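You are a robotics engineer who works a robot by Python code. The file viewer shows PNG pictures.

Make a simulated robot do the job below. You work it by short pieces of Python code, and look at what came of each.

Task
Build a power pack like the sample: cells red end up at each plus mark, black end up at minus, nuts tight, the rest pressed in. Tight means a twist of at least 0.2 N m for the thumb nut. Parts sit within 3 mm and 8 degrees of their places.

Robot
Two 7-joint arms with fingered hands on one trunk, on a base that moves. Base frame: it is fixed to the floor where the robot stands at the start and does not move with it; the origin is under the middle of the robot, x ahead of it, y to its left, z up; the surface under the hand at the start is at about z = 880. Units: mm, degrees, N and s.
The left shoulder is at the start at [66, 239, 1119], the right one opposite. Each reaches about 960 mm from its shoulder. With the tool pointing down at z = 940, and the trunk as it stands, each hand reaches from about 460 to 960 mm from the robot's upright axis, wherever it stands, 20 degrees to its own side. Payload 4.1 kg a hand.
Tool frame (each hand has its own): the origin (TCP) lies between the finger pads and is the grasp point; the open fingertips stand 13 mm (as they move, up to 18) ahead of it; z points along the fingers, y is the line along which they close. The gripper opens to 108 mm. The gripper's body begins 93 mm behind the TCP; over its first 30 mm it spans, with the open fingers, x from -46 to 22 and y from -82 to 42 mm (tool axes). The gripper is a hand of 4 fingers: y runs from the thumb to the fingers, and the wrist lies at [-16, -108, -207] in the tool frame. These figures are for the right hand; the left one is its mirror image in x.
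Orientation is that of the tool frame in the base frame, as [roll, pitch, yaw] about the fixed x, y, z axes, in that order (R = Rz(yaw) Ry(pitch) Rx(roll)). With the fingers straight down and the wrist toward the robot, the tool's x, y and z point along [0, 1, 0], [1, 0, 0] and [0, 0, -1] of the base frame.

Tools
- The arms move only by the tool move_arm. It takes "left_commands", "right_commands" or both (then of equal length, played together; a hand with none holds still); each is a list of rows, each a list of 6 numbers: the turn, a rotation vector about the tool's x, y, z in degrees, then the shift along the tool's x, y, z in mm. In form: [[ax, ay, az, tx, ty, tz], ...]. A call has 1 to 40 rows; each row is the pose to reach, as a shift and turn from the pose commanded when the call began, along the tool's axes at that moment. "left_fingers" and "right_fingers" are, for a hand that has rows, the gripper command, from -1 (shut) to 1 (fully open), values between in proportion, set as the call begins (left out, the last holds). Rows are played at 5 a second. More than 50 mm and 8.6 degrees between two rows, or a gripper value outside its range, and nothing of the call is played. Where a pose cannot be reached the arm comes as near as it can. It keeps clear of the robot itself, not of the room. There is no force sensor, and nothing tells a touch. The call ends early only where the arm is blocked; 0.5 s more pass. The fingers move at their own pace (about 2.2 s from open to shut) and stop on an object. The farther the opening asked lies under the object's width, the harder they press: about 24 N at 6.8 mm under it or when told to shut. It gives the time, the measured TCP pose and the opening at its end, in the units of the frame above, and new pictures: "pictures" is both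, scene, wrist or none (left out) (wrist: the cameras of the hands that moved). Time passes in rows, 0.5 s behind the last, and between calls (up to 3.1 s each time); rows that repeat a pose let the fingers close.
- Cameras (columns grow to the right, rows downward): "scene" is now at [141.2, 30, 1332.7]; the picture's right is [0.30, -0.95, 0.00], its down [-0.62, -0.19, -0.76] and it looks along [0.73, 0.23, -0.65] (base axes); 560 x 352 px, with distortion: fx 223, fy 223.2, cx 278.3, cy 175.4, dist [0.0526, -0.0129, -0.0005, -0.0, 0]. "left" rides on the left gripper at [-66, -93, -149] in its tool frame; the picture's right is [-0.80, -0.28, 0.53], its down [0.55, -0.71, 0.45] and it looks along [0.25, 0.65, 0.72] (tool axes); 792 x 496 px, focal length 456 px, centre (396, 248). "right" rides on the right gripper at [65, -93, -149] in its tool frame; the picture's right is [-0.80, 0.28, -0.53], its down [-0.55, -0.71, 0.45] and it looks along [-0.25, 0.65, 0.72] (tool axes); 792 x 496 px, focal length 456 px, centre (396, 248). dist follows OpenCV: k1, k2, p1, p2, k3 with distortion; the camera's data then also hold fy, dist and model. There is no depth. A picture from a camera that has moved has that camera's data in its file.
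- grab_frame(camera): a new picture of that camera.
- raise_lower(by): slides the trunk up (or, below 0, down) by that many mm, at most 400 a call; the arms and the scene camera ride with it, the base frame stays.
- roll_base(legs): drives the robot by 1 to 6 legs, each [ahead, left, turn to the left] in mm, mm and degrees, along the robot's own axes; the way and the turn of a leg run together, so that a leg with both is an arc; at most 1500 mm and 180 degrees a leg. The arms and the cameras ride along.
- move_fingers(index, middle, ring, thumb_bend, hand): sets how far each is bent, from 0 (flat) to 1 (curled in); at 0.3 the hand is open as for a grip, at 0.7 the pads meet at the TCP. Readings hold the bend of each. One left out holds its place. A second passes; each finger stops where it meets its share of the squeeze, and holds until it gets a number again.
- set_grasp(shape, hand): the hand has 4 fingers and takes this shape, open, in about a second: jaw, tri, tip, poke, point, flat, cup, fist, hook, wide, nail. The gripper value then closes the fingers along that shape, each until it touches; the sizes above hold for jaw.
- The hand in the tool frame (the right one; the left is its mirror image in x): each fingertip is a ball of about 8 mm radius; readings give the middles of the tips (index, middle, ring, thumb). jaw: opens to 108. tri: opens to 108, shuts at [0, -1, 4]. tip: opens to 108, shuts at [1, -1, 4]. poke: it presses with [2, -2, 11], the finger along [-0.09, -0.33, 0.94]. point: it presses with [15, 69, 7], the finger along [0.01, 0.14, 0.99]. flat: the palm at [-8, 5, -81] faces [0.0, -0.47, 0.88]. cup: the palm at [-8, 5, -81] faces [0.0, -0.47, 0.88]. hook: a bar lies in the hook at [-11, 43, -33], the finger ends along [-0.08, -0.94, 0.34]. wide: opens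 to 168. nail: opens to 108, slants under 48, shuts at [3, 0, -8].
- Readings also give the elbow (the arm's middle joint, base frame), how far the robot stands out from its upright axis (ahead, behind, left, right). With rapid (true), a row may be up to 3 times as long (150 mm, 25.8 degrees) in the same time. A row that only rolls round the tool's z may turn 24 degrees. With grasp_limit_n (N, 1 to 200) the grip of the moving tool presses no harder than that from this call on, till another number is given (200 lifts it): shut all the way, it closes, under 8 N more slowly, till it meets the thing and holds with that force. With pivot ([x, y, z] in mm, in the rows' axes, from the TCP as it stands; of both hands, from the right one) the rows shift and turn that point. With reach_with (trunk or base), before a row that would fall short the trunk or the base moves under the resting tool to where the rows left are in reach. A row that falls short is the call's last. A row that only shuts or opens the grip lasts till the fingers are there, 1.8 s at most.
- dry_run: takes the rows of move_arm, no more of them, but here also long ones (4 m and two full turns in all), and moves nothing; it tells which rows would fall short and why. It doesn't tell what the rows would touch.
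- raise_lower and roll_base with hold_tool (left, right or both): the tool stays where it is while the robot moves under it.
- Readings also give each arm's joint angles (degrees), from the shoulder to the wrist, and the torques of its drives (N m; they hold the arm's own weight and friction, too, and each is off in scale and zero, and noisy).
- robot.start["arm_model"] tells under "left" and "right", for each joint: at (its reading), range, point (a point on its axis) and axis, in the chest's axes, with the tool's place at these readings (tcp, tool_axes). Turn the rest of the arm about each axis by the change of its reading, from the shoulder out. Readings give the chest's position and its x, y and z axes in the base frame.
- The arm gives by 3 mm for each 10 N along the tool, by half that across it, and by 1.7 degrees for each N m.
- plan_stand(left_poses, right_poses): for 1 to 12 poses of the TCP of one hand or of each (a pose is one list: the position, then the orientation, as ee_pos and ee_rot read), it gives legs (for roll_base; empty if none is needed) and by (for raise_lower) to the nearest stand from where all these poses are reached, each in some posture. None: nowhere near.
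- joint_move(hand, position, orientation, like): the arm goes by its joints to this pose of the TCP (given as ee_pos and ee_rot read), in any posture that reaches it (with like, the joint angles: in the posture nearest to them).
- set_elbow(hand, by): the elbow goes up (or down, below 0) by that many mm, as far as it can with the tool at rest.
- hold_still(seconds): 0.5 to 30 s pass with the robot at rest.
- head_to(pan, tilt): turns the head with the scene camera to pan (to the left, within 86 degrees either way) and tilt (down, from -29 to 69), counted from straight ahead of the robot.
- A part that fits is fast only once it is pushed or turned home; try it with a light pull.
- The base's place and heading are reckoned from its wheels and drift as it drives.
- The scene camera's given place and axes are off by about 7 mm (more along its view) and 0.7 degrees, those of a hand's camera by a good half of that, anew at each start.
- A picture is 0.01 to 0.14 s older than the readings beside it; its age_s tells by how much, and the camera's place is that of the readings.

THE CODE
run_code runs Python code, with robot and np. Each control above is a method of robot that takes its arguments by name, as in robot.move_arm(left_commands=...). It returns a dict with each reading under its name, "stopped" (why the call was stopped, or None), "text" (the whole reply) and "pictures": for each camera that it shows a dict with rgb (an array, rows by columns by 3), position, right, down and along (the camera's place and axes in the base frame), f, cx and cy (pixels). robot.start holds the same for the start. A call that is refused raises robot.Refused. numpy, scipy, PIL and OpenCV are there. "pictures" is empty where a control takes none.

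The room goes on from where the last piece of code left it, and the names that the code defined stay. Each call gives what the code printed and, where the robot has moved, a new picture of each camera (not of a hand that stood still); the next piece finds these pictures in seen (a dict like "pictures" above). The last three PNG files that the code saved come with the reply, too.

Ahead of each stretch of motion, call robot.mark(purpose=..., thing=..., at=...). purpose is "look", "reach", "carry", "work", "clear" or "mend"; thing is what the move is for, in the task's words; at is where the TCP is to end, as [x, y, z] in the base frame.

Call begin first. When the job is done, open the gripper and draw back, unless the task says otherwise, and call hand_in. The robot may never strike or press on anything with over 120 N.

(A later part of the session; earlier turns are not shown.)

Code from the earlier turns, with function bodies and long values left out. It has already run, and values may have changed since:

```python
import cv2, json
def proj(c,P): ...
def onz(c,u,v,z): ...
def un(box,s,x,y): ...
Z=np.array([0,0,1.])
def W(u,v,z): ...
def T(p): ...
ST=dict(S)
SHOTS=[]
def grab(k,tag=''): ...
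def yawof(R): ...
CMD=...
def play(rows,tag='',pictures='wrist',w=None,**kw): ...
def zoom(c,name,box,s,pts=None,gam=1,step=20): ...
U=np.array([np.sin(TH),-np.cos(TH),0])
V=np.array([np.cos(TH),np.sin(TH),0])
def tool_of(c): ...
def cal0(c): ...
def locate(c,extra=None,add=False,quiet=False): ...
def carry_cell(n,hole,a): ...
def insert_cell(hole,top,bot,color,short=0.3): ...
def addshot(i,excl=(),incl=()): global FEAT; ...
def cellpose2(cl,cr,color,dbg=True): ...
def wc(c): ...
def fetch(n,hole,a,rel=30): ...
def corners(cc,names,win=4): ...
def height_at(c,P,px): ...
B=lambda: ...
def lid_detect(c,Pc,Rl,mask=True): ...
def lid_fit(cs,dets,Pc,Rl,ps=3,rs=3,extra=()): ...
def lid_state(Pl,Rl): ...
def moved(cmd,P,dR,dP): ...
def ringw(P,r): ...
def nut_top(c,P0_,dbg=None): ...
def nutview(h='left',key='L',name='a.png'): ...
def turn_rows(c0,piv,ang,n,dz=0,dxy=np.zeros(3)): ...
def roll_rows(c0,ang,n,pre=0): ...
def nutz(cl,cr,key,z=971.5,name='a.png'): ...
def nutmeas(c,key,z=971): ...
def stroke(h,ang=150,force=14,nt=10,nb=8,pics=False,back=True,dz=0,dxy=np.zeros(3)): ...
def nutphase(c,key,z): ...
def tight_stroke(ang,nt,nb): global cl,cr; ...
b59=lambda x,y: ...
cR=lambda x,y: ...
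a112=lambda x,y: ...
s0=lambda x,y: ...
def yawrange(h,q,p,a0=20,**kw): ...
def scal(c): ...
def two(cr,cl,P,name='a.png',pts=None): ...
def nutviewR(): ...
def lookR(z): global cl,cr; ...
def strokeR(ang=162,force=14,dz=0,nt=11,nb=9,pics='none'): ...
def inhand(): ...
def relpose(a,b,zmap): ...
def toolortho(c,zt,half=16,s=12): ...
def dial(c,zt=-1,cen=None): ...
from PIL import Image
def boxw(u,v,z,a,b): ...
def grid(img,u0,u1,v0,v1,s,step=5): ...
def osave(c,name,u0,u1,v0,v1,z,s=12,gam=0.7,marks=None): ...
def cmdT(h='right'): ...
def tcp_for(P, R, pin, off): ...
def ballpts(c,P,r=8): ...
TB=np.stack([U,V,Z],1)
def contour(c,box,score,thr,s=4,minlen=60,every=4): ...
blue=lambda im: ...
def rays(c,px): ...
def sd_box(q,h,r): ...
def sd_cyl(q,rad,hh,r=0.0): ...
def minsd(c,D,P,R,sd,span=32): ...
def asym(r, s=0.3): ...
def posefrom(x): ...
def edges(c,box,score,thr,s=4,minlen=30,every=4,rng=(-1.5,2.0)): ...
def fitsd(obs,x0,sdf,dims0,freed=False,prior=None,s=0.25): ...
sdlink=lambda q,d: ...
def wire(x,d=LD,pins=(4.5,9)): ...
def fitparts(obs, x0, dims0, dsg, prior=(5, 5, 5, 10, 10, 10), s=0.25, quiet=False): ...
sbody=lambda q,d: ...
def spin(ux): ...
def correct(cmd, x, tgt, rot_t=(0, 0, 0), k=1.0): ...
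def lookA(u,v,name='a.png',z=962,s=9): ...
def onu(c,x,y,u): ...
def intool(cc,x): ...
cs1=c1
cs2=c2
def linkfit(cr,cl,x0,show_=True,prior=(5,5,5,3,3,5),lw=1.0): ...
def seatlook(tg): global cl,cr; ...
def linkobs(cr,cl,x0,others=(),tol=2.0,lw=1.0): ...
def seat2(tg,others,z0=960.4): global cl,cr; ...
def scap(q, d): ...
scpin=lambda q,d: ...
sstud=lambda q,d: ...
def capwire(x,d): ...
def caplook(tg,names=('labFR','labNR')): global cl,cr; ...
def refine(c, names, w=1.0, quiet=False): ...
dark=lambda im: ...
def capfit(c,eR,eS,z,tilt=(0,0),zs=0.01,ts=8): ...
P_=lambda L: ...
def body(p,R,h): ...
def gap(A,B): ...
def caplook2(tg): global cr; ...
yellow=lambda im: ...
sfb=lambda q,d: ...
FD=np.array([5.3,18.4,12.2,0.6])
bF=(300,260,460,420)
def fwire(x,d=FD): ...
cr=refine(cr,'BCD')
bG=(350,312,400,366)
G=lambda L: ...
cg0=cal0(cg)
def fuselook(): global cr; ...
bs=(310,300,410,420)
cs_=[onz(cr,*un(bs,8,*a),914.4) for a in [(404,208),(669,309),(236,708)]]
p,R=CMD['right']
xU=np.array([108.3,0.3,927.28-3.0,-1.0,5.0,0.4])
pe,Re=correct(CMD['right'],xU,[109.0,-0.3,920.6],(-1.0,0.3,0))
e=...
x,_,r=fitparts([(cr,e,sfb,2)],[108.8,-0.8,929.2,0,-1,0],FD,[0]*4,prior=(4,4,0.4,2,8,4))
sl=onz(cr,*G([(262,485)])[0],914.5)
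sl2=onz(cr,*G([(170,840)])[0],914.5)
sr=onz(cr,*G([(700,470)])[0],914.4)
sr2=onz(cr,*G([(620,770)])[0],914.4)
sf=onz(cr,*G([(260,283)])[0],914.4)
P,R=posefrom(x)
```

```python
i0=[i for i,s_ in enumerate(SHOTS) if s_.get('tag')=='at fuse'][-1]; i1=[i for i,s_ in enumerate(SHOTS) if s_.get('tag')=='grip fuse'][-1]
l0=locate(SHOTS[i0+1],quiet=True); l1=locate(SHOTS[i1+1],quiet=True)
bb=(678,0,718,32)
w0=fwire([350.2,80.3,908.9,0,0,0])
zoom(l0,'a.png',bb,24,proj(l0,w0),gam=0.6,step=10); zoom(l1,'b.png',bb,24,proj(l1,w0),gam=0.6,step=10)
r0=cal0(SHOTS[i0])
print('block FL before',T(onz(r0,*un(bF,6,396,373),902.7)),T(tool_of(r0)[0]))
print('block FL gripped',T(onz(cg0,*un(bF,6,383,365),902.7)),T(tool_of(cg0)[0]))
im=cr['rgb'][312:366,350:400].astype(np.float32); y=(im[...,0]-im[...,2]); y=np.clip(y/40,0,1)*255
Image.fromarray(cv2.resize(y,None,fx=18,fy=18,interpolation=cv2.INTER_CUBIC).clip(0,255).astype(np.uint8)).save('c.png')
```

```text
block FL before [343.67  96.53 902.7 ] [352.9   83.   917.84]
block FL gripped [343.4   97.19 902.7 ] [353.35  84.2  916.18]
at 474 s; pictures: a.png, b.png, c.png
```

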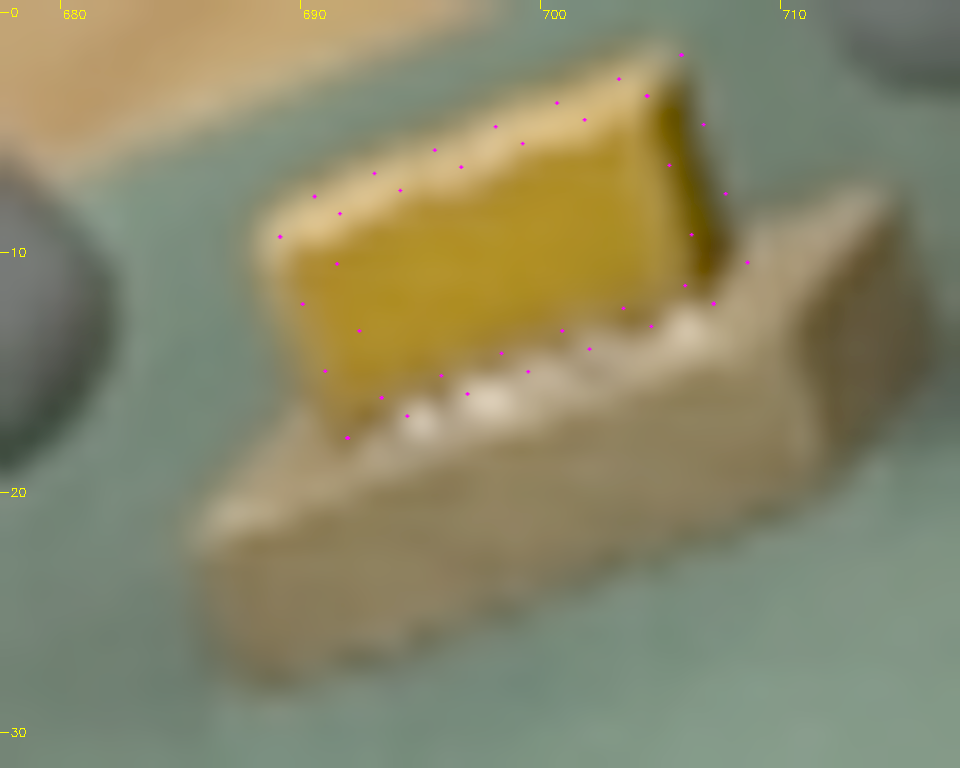

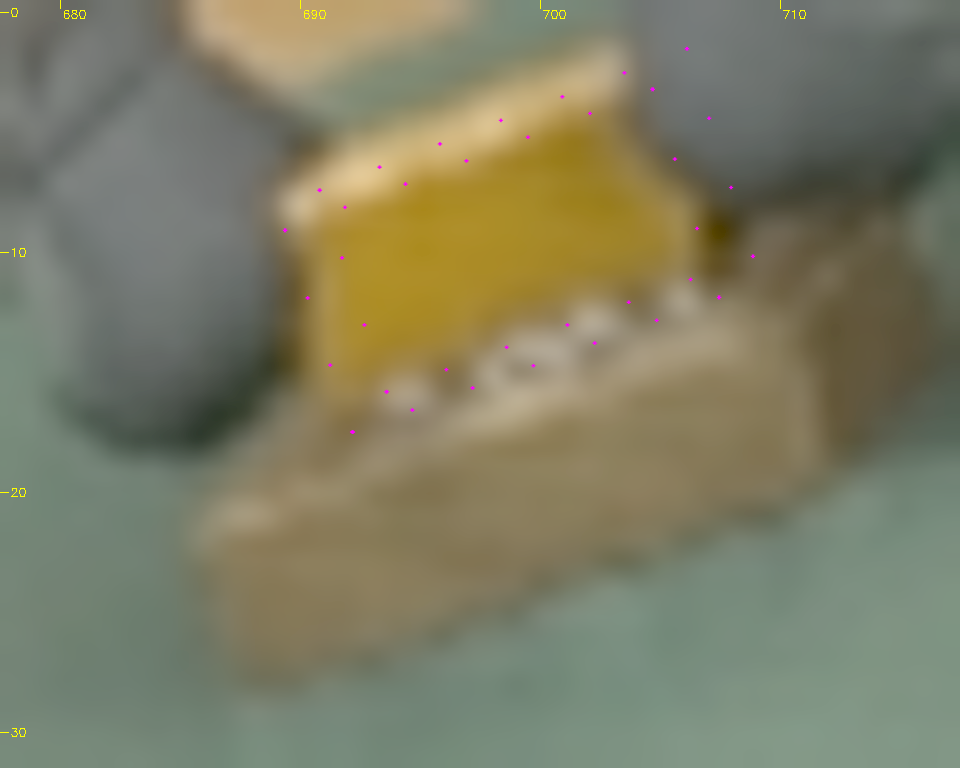

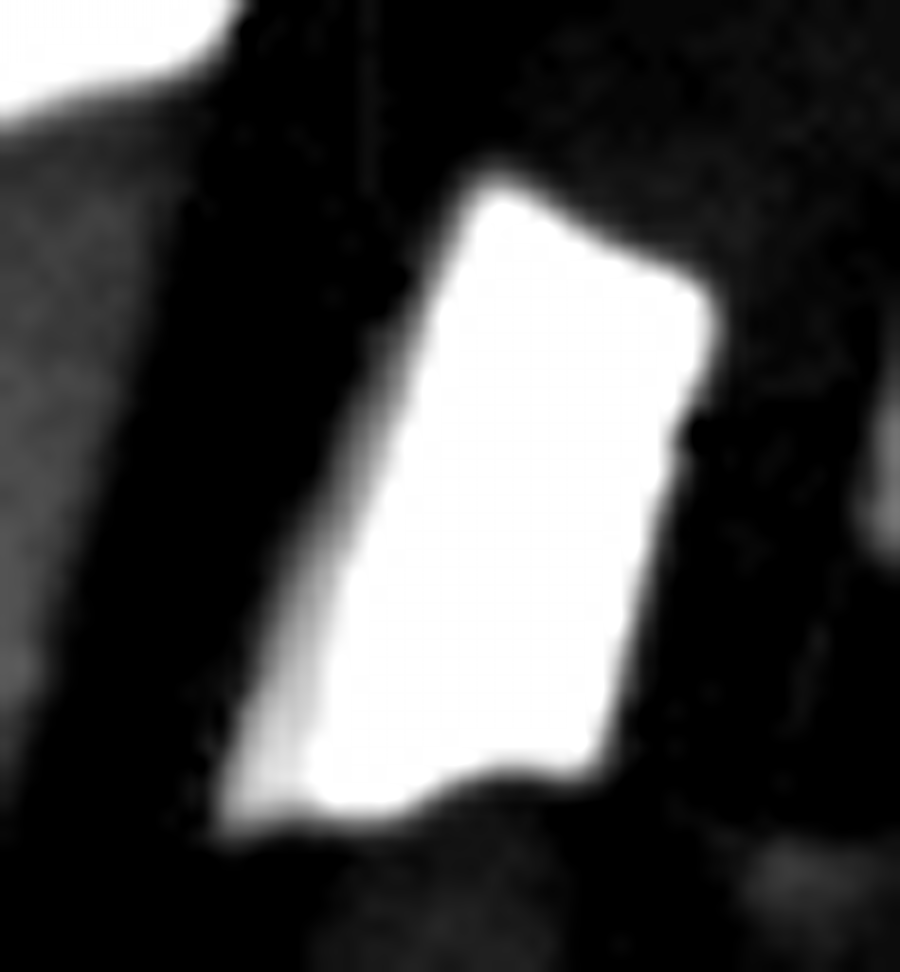

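```python
xN=np.array([108.39,-1.15,929.3,0,-2.4,-0.6])
pe,Re=correct(CMD['right'],xN,[109.0,0.05,920.6],(0,-0.4,0))
print(T(pe),yawof(Re))
robot.mark(purpose='carry',thing='fuse',at=[float(a) for a in pe])
r=play({'right':[(pe+Z*d,Re) for d in (8.7,7.5,6,4.5,3.5)]},'F in2')
fuselook()
```

```text
[111.19   1.67 926.68] -3.6303017453741635
right n=5 t=475.2 cmd [111.19   1.67 930.18] yaw -3.6 err [0.97 0.32 2.42] [ 0.02  0.04 -0.09] w=13.3 tips [1.8, 13.4, 4.3] [-0.6, -14.9, 2.3] q [82, 40, -96, 116, -145, 56, -75]
["right joints allow a turn about the tool's z of: [340.0, -160.0]"]
labFR [398.86 161.37] [-0.4  -0.31]
labNR [390.3 185.5] [-0.68 -0.91]
loc right#240 n=7/7 rms 0.28 tool [111.62   0.43 932.2 ] yaw -3.77 sd [0.08 0.12 0.31] tool-cmd [ 0.43 -1.24  2.02] [-0.14  0.02 -0.14] ['pN3', 'pN5', 'sp3', 'sp5', 'mN4', 'labFR', 'labNR'] []
shift [ 0.22 -0.2   0.04] tool [111.84   0.23 932.24]
[19.09, 5.72, 7.31, 2.68, 0.36, 0.04, 0.08]
at 475 s; pictures: scene, right, a.png, b.png
```

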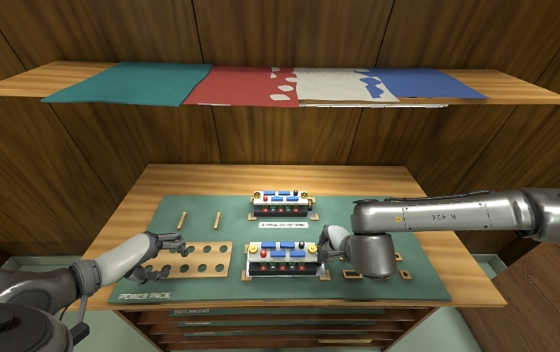

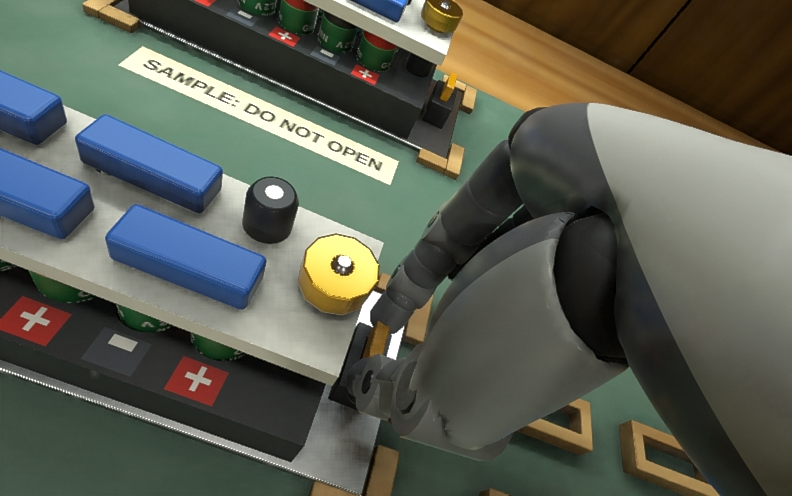

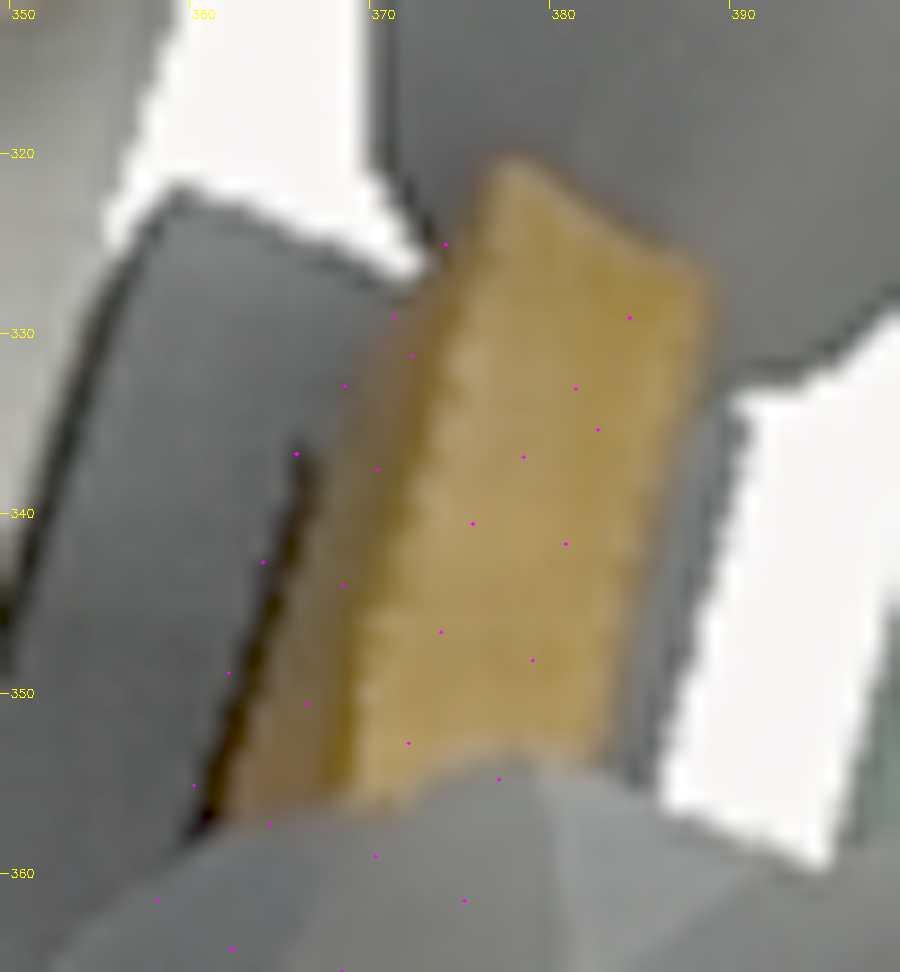

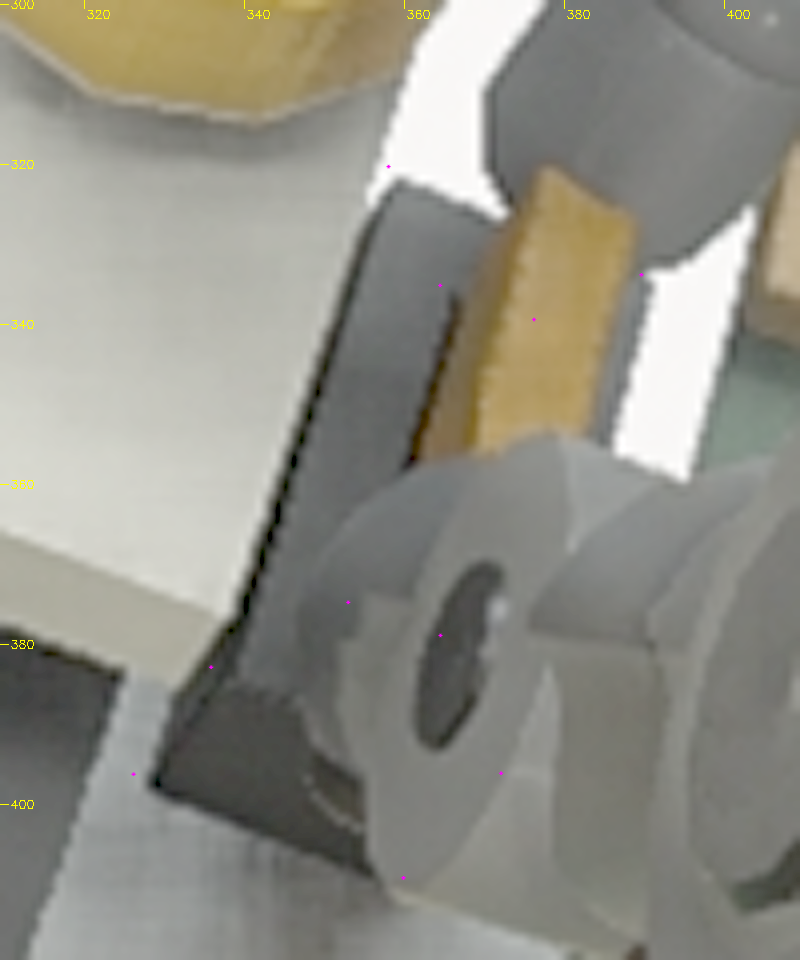

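```python
e=G([(492,163),(520,152),(705,270),(716,305),(690,410),(660,520),(632,640),(603,755),(450,250),(405,310),(365,370),(335,460),(300,560),(268,655),(238,750),(218,812)])
x,_,r=fitparts([(cr,e,sfb,2)],[109,0,925.0,0,0,0],FD,[0]*4,prior=(4,4,0.4,2,8,4)); print(np.round(r,2),intool(cr,x))
print('slot FL',T(onz(cr,*G([(300,438)])[0],914.5)),'left edge',T(onz(cr,*G([(195,820)])[0],914.5)),'socket R',T(onz(cr,*G([(750,440)])[0],914.4)),T(onz(cr,*G([(662,790)])[0],914.4)))
P,R=posefrom(x); print('blade tip',T(P-R[:,2]*13.0),'top',T(P+R[:,2]*6))
```

```text
fit [109.27   0.02 925.05  -1.25   0.85   0.47] dims [ 5.3 18.4 12.2  0.6] sd [0.09 0.43 0.4  1.81 0.57 0.81] inl 15 / 16
[ 0.29 -0.04 -0.42  0.01  0.04  0.01  0.07  0.09 -0.11 -0.09 -0.17 -0.18 -0.06  0.03  0.08  0.12] [ 0.91 -0.38  7.57]
slot FL [106.52   9.28 914.5 ] left edge [106.82  -0.74 914.5 ] socket R [117.01  13.74 914.4 ] [117.16   4.28 914.4 ]
blade tip [109.07  -0.26 912.06] top [109.35   0.15 931.05]
at 475 s; pictures: none, as the robot has not moved
```

```python
robot.mark(purpose='work',thing='fuse',at=[float(a) for a in pe])
pe=pe+0.3*V
r=play({'right':[(pe+Z*d,Re) for d in (1.5,-0.5,-3,-5.5,-7,-7)]},'F press')
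fuselook()
```

```text
right n=6 t=476.5 cmd [111.19   1.97 919.68] yaw -3.6 err [-0.29  0.02  5.82] [ 0.32  0.13 -0.06] w=13.5 tips [1.8, 13.4, 4.3] [-0.7, -15.9, 3.3] q [81, 40, -96, 115, -146, 56, -75]
["right joints allow a turn about the tool's z of: [350.0, -160.0]"]
labFR [401.04 156.82] [-0.52 -0.13]
labNR [392.55 180.93] [-0.8  -0.66]
loc right#241 n=7/7 rms 0.24 tool [111.73   1.21 926.49] yaw -3.79 sd [0.08 0.11 0.3 ] tool-cmd [ 0.54 -0.76  6.81] [ 0.18  0.06 -0.16] ['pN3', 'pN5', 'sp3', 'sp5', 'mN4', 'labFR', 'labNR'] []
shift [ 0.2  -0.21  0.04] tool [111.93   1.   926.53]
[14.9, 4.21, 3.96, 2.21, 0.67, 0.04, 0.02]
at 477 s; pictures: scene, right, a.png, b.png
```

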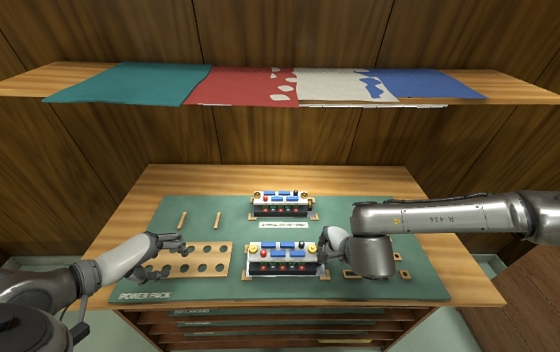

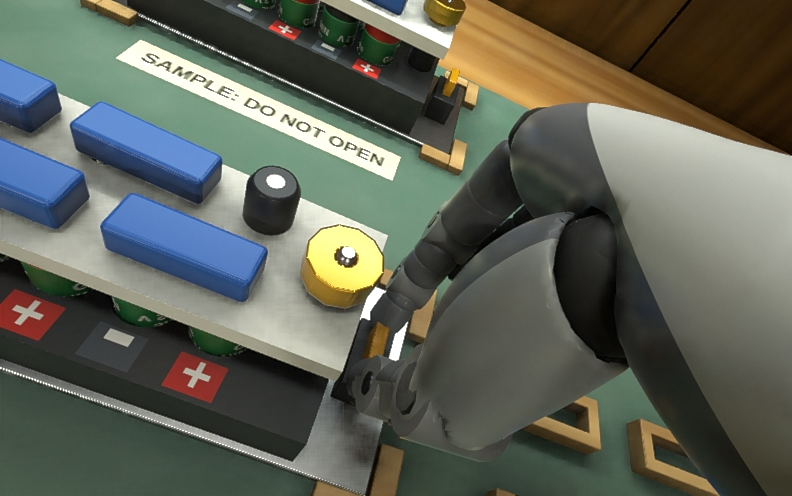

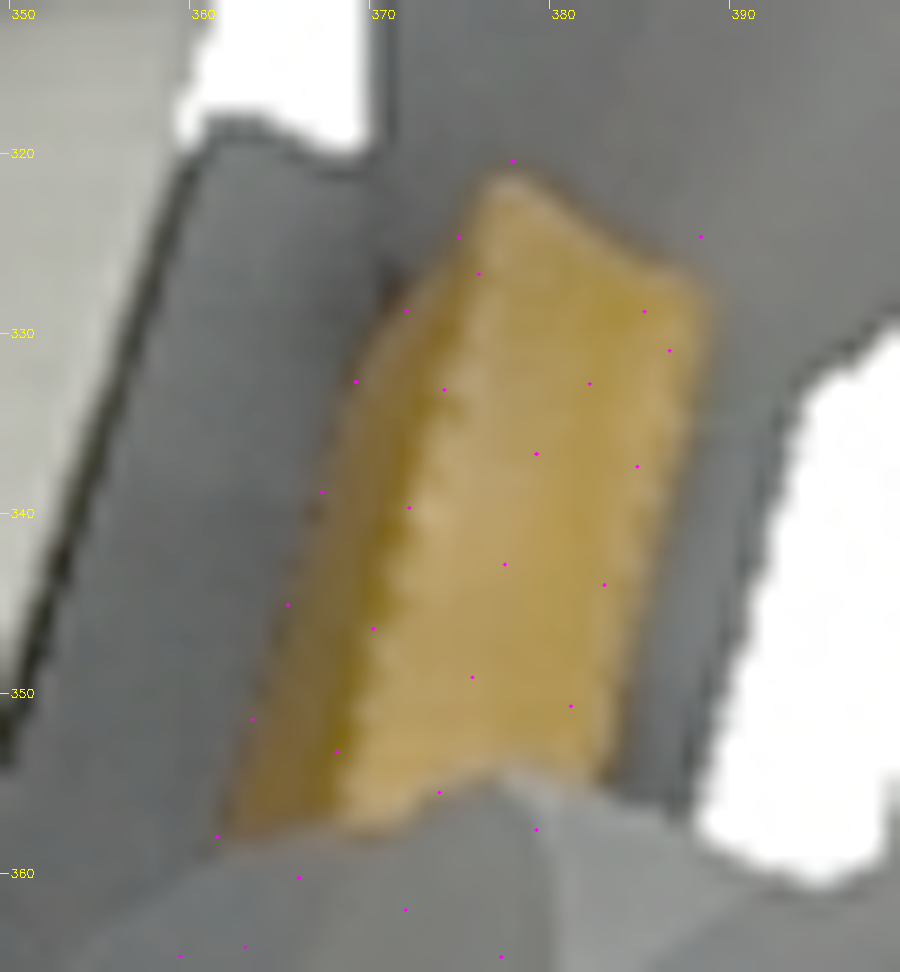

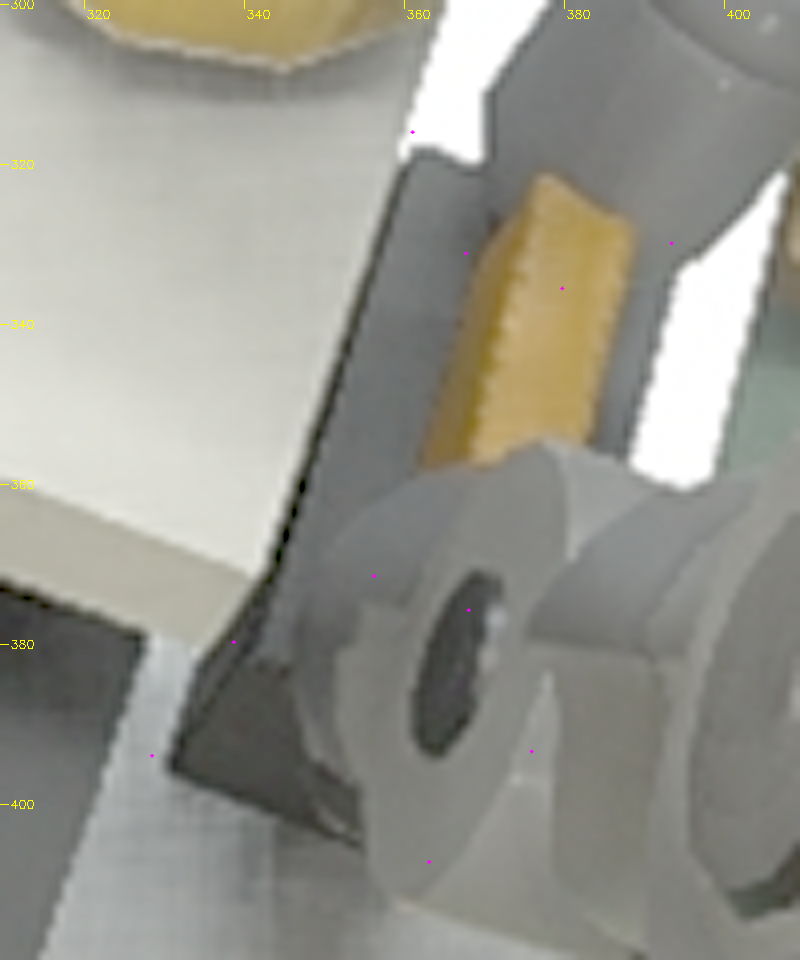

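```python
crFP=cr
r=play({'right':[(pe+Z*d,Re) for d in (-3.5,-0.3,0.6)]},'F pull')
fuselook()
```

```text
right n=3 t=477.6 cmd [111.19   1.97 927.28] yaw -3.6 err [ 0.65  1.29 -0.28] [-0.07  0.15 -0.07] w=12.7 tips [1.1, 14.1, 4.0] [0.1, -14.4, 2.7] q [81, 40, -96, 116, -146, 56, -75]
["right joints allow a turn about the tool's z of: [350.0, -160.0]"]
labFR [401.38 156.8 ] [-0.45 -0.05]
labNR [392.84 181.02] [-0.76 -0.48]
loc right#242 n=7/7 rms 0.21 tool [111.56   1.02 927.6 ] yaw -3.76 sd [0.07 0.12 0.3 ] tool-cmd [ 0.37 -0.94  0.32] [-0.16  0.03 -0.13] ['pN3', 'pN5', 'sp3', 'sp5', 'mN4', 'labFR', 'labNR'] []
shift [ 0.18 -0.17  0.05] tool [111.74   0.86 927.65]
[21.25, 5.82, 9.4, 2.38, -0.01, 0.07, 0.22]
at 478 s; pictures: scene, a.png, b.png
```

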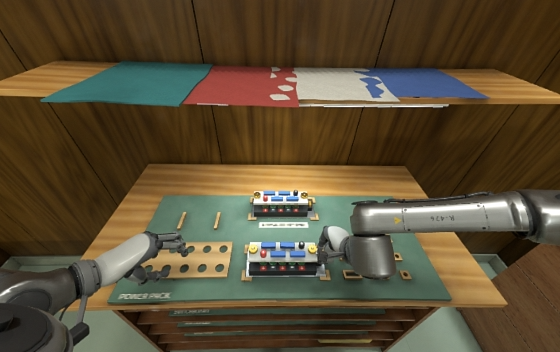

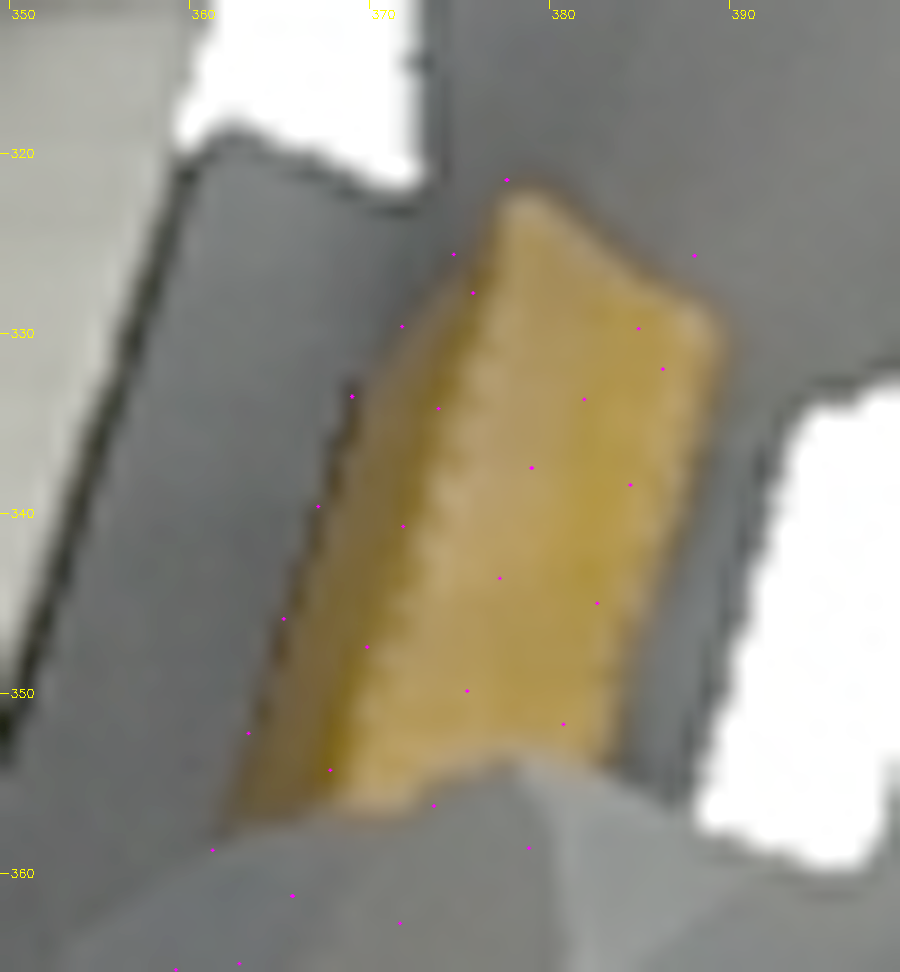

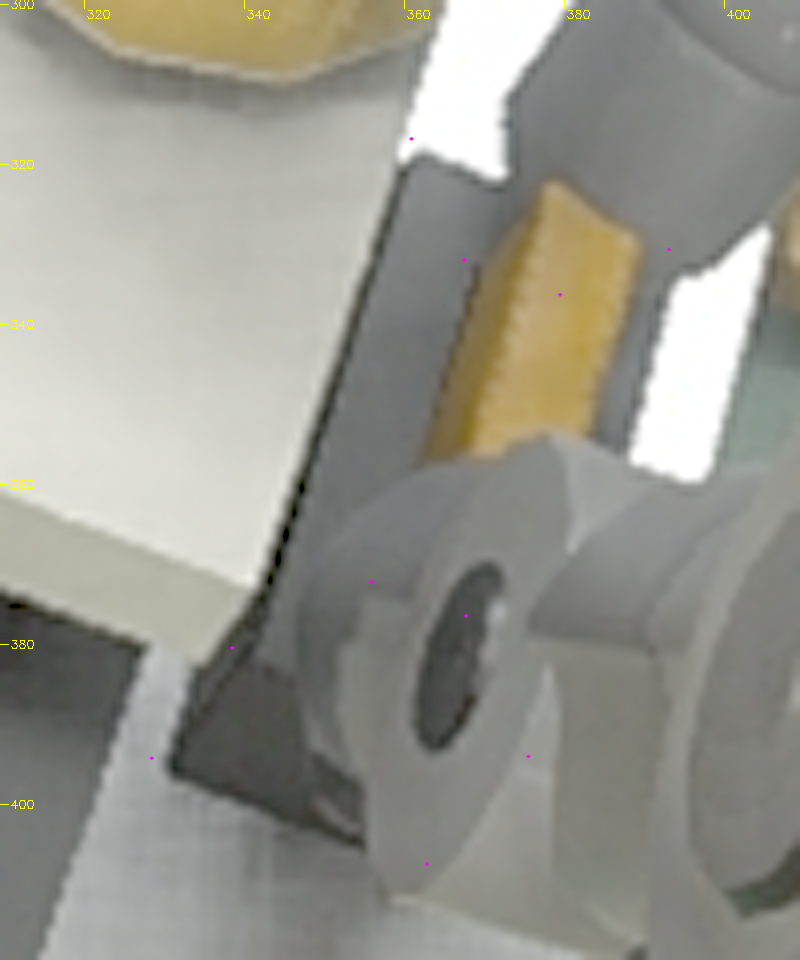

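```python
crFQ=cr
p,R=CMD['right']
robot.mark(purpose='clear',thing='fuse',at=[float(a) for a in p+Z*60+U*60])
r=play({'right':[(p,R),(p,R)]},'rel F',w={'right':30})
fuselook()
zoom(cr,'a.png',(345,310,405,385),13,proj(cr,fwire([109.2,0.0,920.5,0,0,0])),gam=0.5,step=10)
```

```text
right n=2 t=479.3 cmd [111.19   1.97 927.28] yaw -3.6 err [0.84 0.91 0.42] [-0.07  0.15 -0.07] w=31.2 tips [0.5, 23.1, 4.2] [-1.0, -24.1, 2.5] q [81, 40, -96, 116, -146, 56, -75]
["right joints allow a turn about the tool's z of: [350.0, -160.0]"]
labFR [401.   157.14] [-0.46 -0.35]
labNR [392.46 181.34] [-0.89 -0.57]
loc right#243 n=7/7 rms 0.25 tool [111.67   0.75 928.24] yaw -3.77 sd [0.08 0.12 0.31] tool-cmd [ 0.48 -1.22  0.96] [-0.2   0.06 -0.14] ['pN3', 'pN5', 'sp3', 'sp5', 'mN4', 'labFR', 'labNR'] []
shift [ 0.14 -0.19  0.02] tool [111.81   0.56 928.25]
[20.35, 6.24, 9.15, 2.42, 0.08, -0.15, 0.17]
at 479 s; pictures: scene, right, b.png, a.png
```

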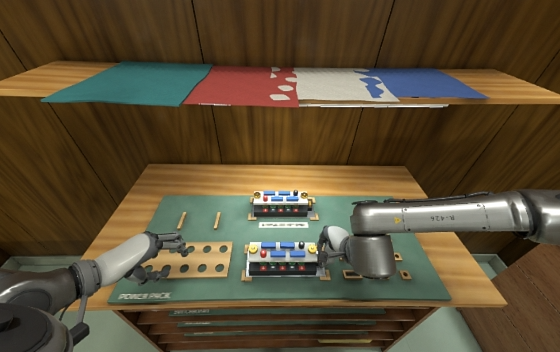

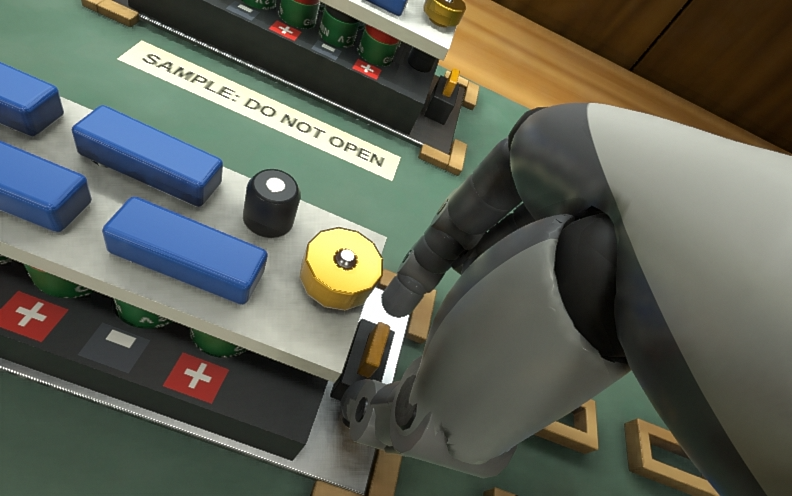

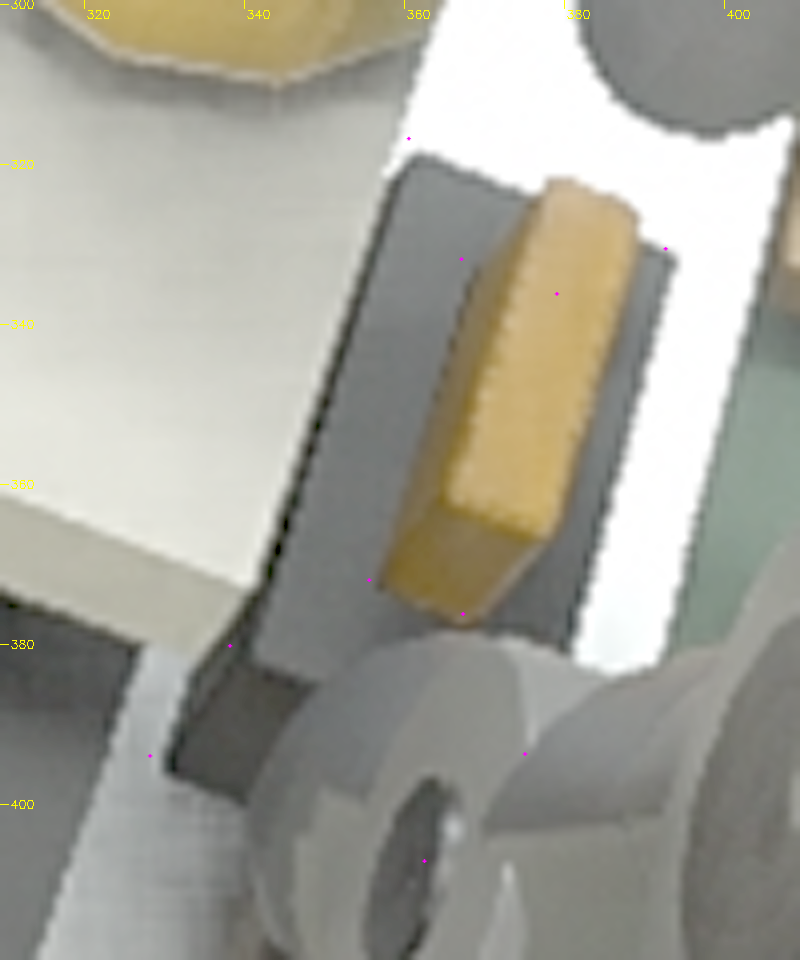

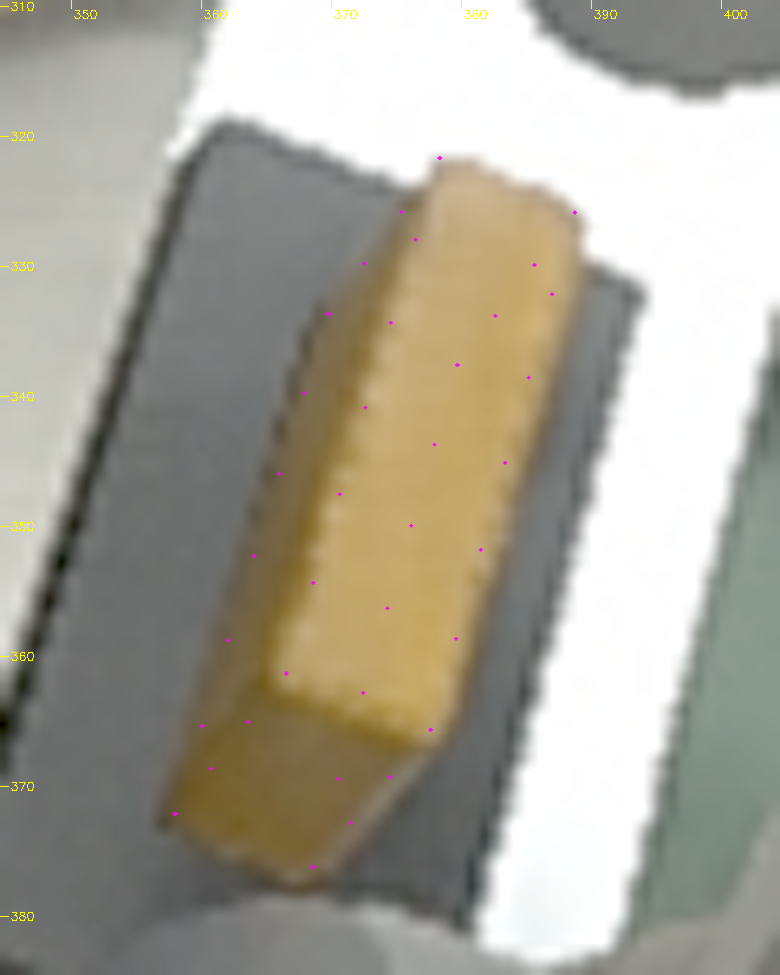

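```python
crFR=cr
p,R=CMD['right']
robot.mark(purpose='work',thing='fuse',at=[float(a) for a in p])
r=play({'right':[(p-Z*0.2,R)]*4},'regrip F',w={'right':0},grasp_limit_n=20)
fuselook(); crG=cr
```

```text
right n=4 t=481.6 cmd [111.19   1.97 927.08] yaw -3.6 err [-0.63 -1.03  1.82] [-0.06  0.25  0.03] w=9.8 tips [4.8, 4.0, 2.6] [1.5, -10.3, 1.7] q [81, 40, -96, 116, -145, 56, -75]
["right joints allow a turn about the tool's z of: [350.0, -160.0]"]
labFR [404.02 157.7 ] [-0.58  0.13]
labNR [395.78 181.68] [-1.    0.13]
loc right#244 n=7/7 rms 0.18 tool [109.49  -1.74 929.62] yaw -3.82 sd [0.08 0.12 0.31] tool-cmd [-1.7  -3.71  2.54] [-0.12  0.12 -0.18] ['pN3', 'pN5', 'sp3', 'sp5', 'mN4', 'labFR', 'labNR'] []
shift [ 0.28 -0.13  0.03] tool [109.77  -1.87 929.65]
[20.8, 8.73, 8.07, -0.28, -0.41, 0.99, -0.12]
at 482 s; pictures: scene, right, a.png, b.png
```

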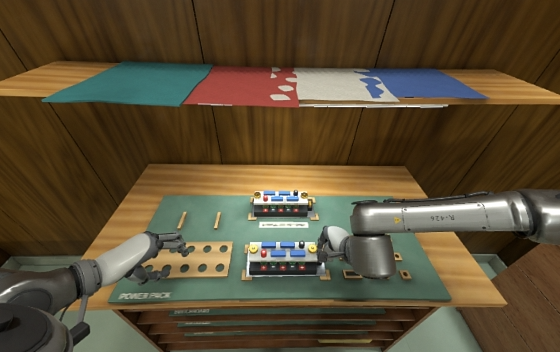

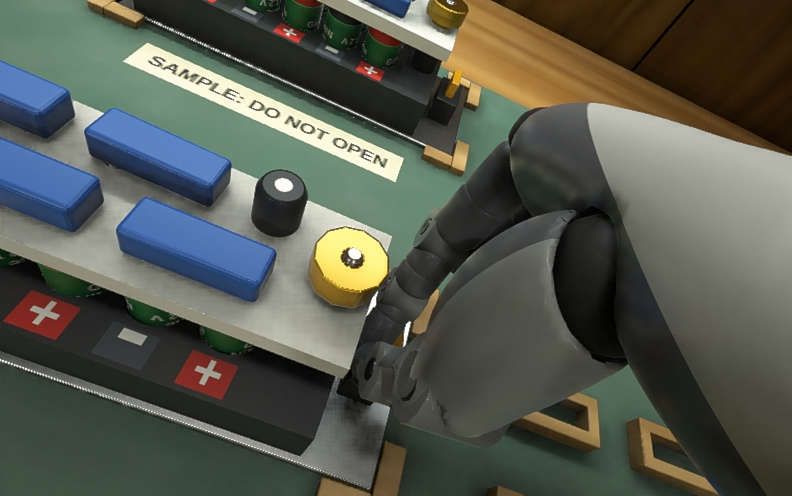

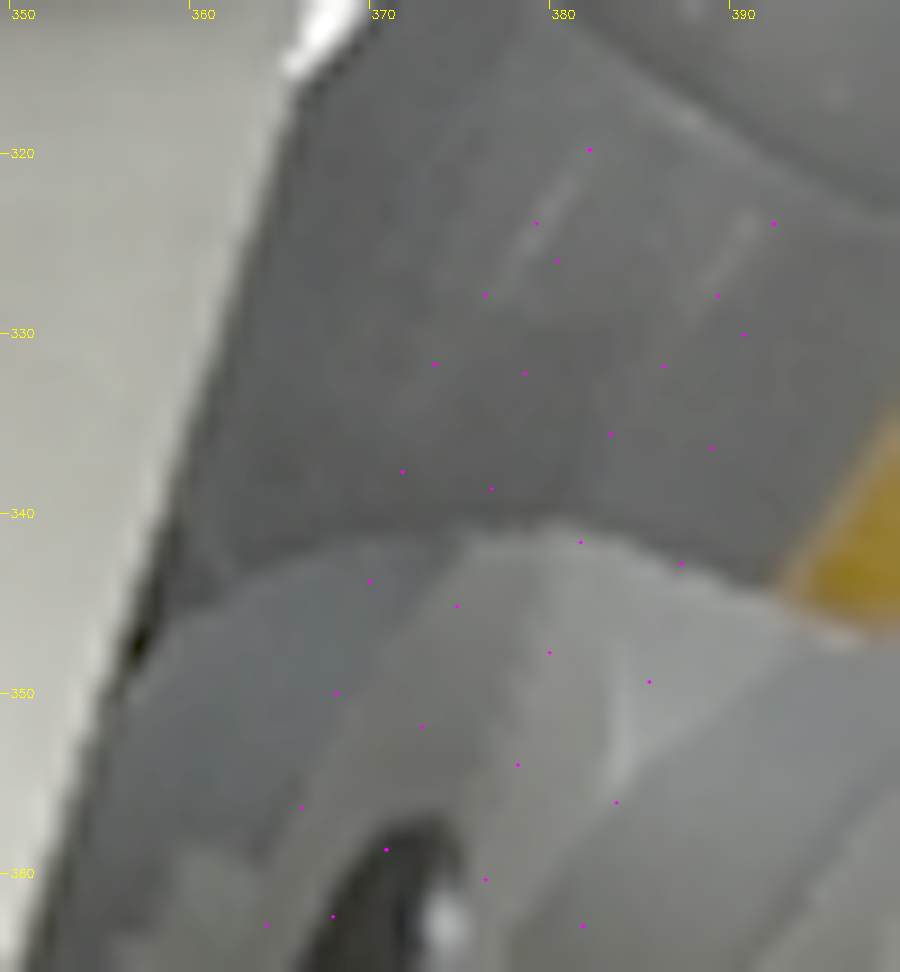

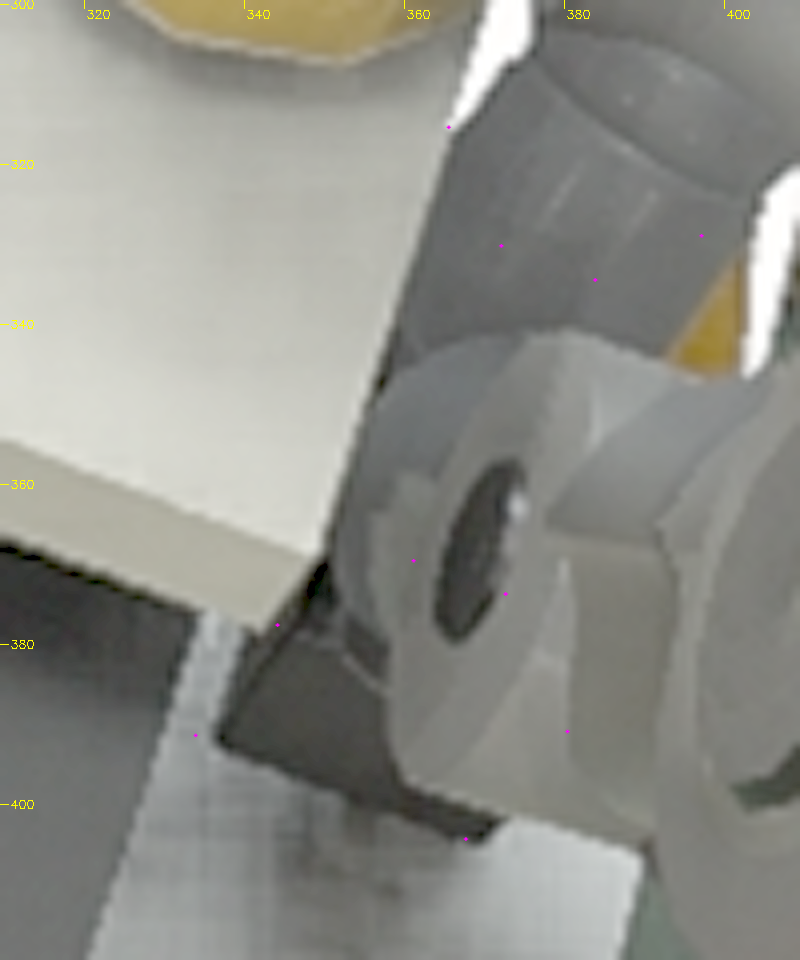

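```python
zoom(cr,'a.png',(340,280,450,410),8,gam=0.4,step=10)
s=grab('scene','sc'); zoom(s,'b.png',(295,225,355,285),15,gam=0.6,step=10)
tp,tR=tool_of(cr)[:2]
for t in ST['right_fingertips']: print(np.round(T(tp+tR@np.array(t)),1))
for z in (918,922,926): print(z,[np.round(T(onz(cr,x_,y_,z)),1) for x_,y_ in [(393,344),(402,332),(402,346)]])
cl=locate(grab('left','obs'),quiet=True); pc=proj(cl,[W(108.5,0,922)])[0].astype(int)
zoom(cl,'c.png',(pc[0]-50,max(pc[1]-50,0),pc[0]+50,pc[1]+40),9,gam=0.5)
print(ST['right_bend'], ST['text'][:600])
```

```text
[104.8   2.5 928.2]
[130.1  -8.5 982.8]
[150.7 -12.8 986.4]
[107.3 -12.  928.3]
918 [array([115.2,   4.9, 918. ]), array([117.6,  11.8, 918. ]), array([119.1,   5.6, 918. ])]
922 [array([114.3,   2.7, 922. ]), array([116.7,   9.4, 922. ]), array([118.1,   3.3, 922. ])]
926 [array([113.3,   0.4, 926. ]), array([115.7,   7. , 926. ]), array([117.1,   1.1, 926. ])]
[0.72, 0.96, 0.98, 0.66] t: 481.6
left_ee_pos: [431.1, 342.4, 1014.4]
left_ee_rot: [153.8, 4.3, 70.4]
left_gripper_width: 40.3
left_shape: tri
left_bend: [0.55, 0.55, 0.95, 0.55]
left_fingertips: [[-8.7, 28.1, 3.5], [9.9, 27.4, 4.3], [27.1, -8.9, -59.7], [2.1, -29.5, 2.8]]
left_joint angles: [39.3, 112.2, -109.6, 137.5, -85.0, -41.3, 156.1]
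left_joint torques: [4.55, 12.58, 3.05, 4.76, -0.23, -1.1, 0.0]
left_elbow: [172.6, 605.3, 1418.6]
right_ee_pos: [607.1, 6.2, 928.9]
right_ee_rot: [179.9, -12.9, 104.5]
right_gripper_width: 9.8
right_shape: tip
right_bend: [0.72, 0.96, 0.98, 0.66]
right_fingertips: [[4.8, 4.0, 2.6]
at 482 s; pictures: a.png, b.png, c.png
```

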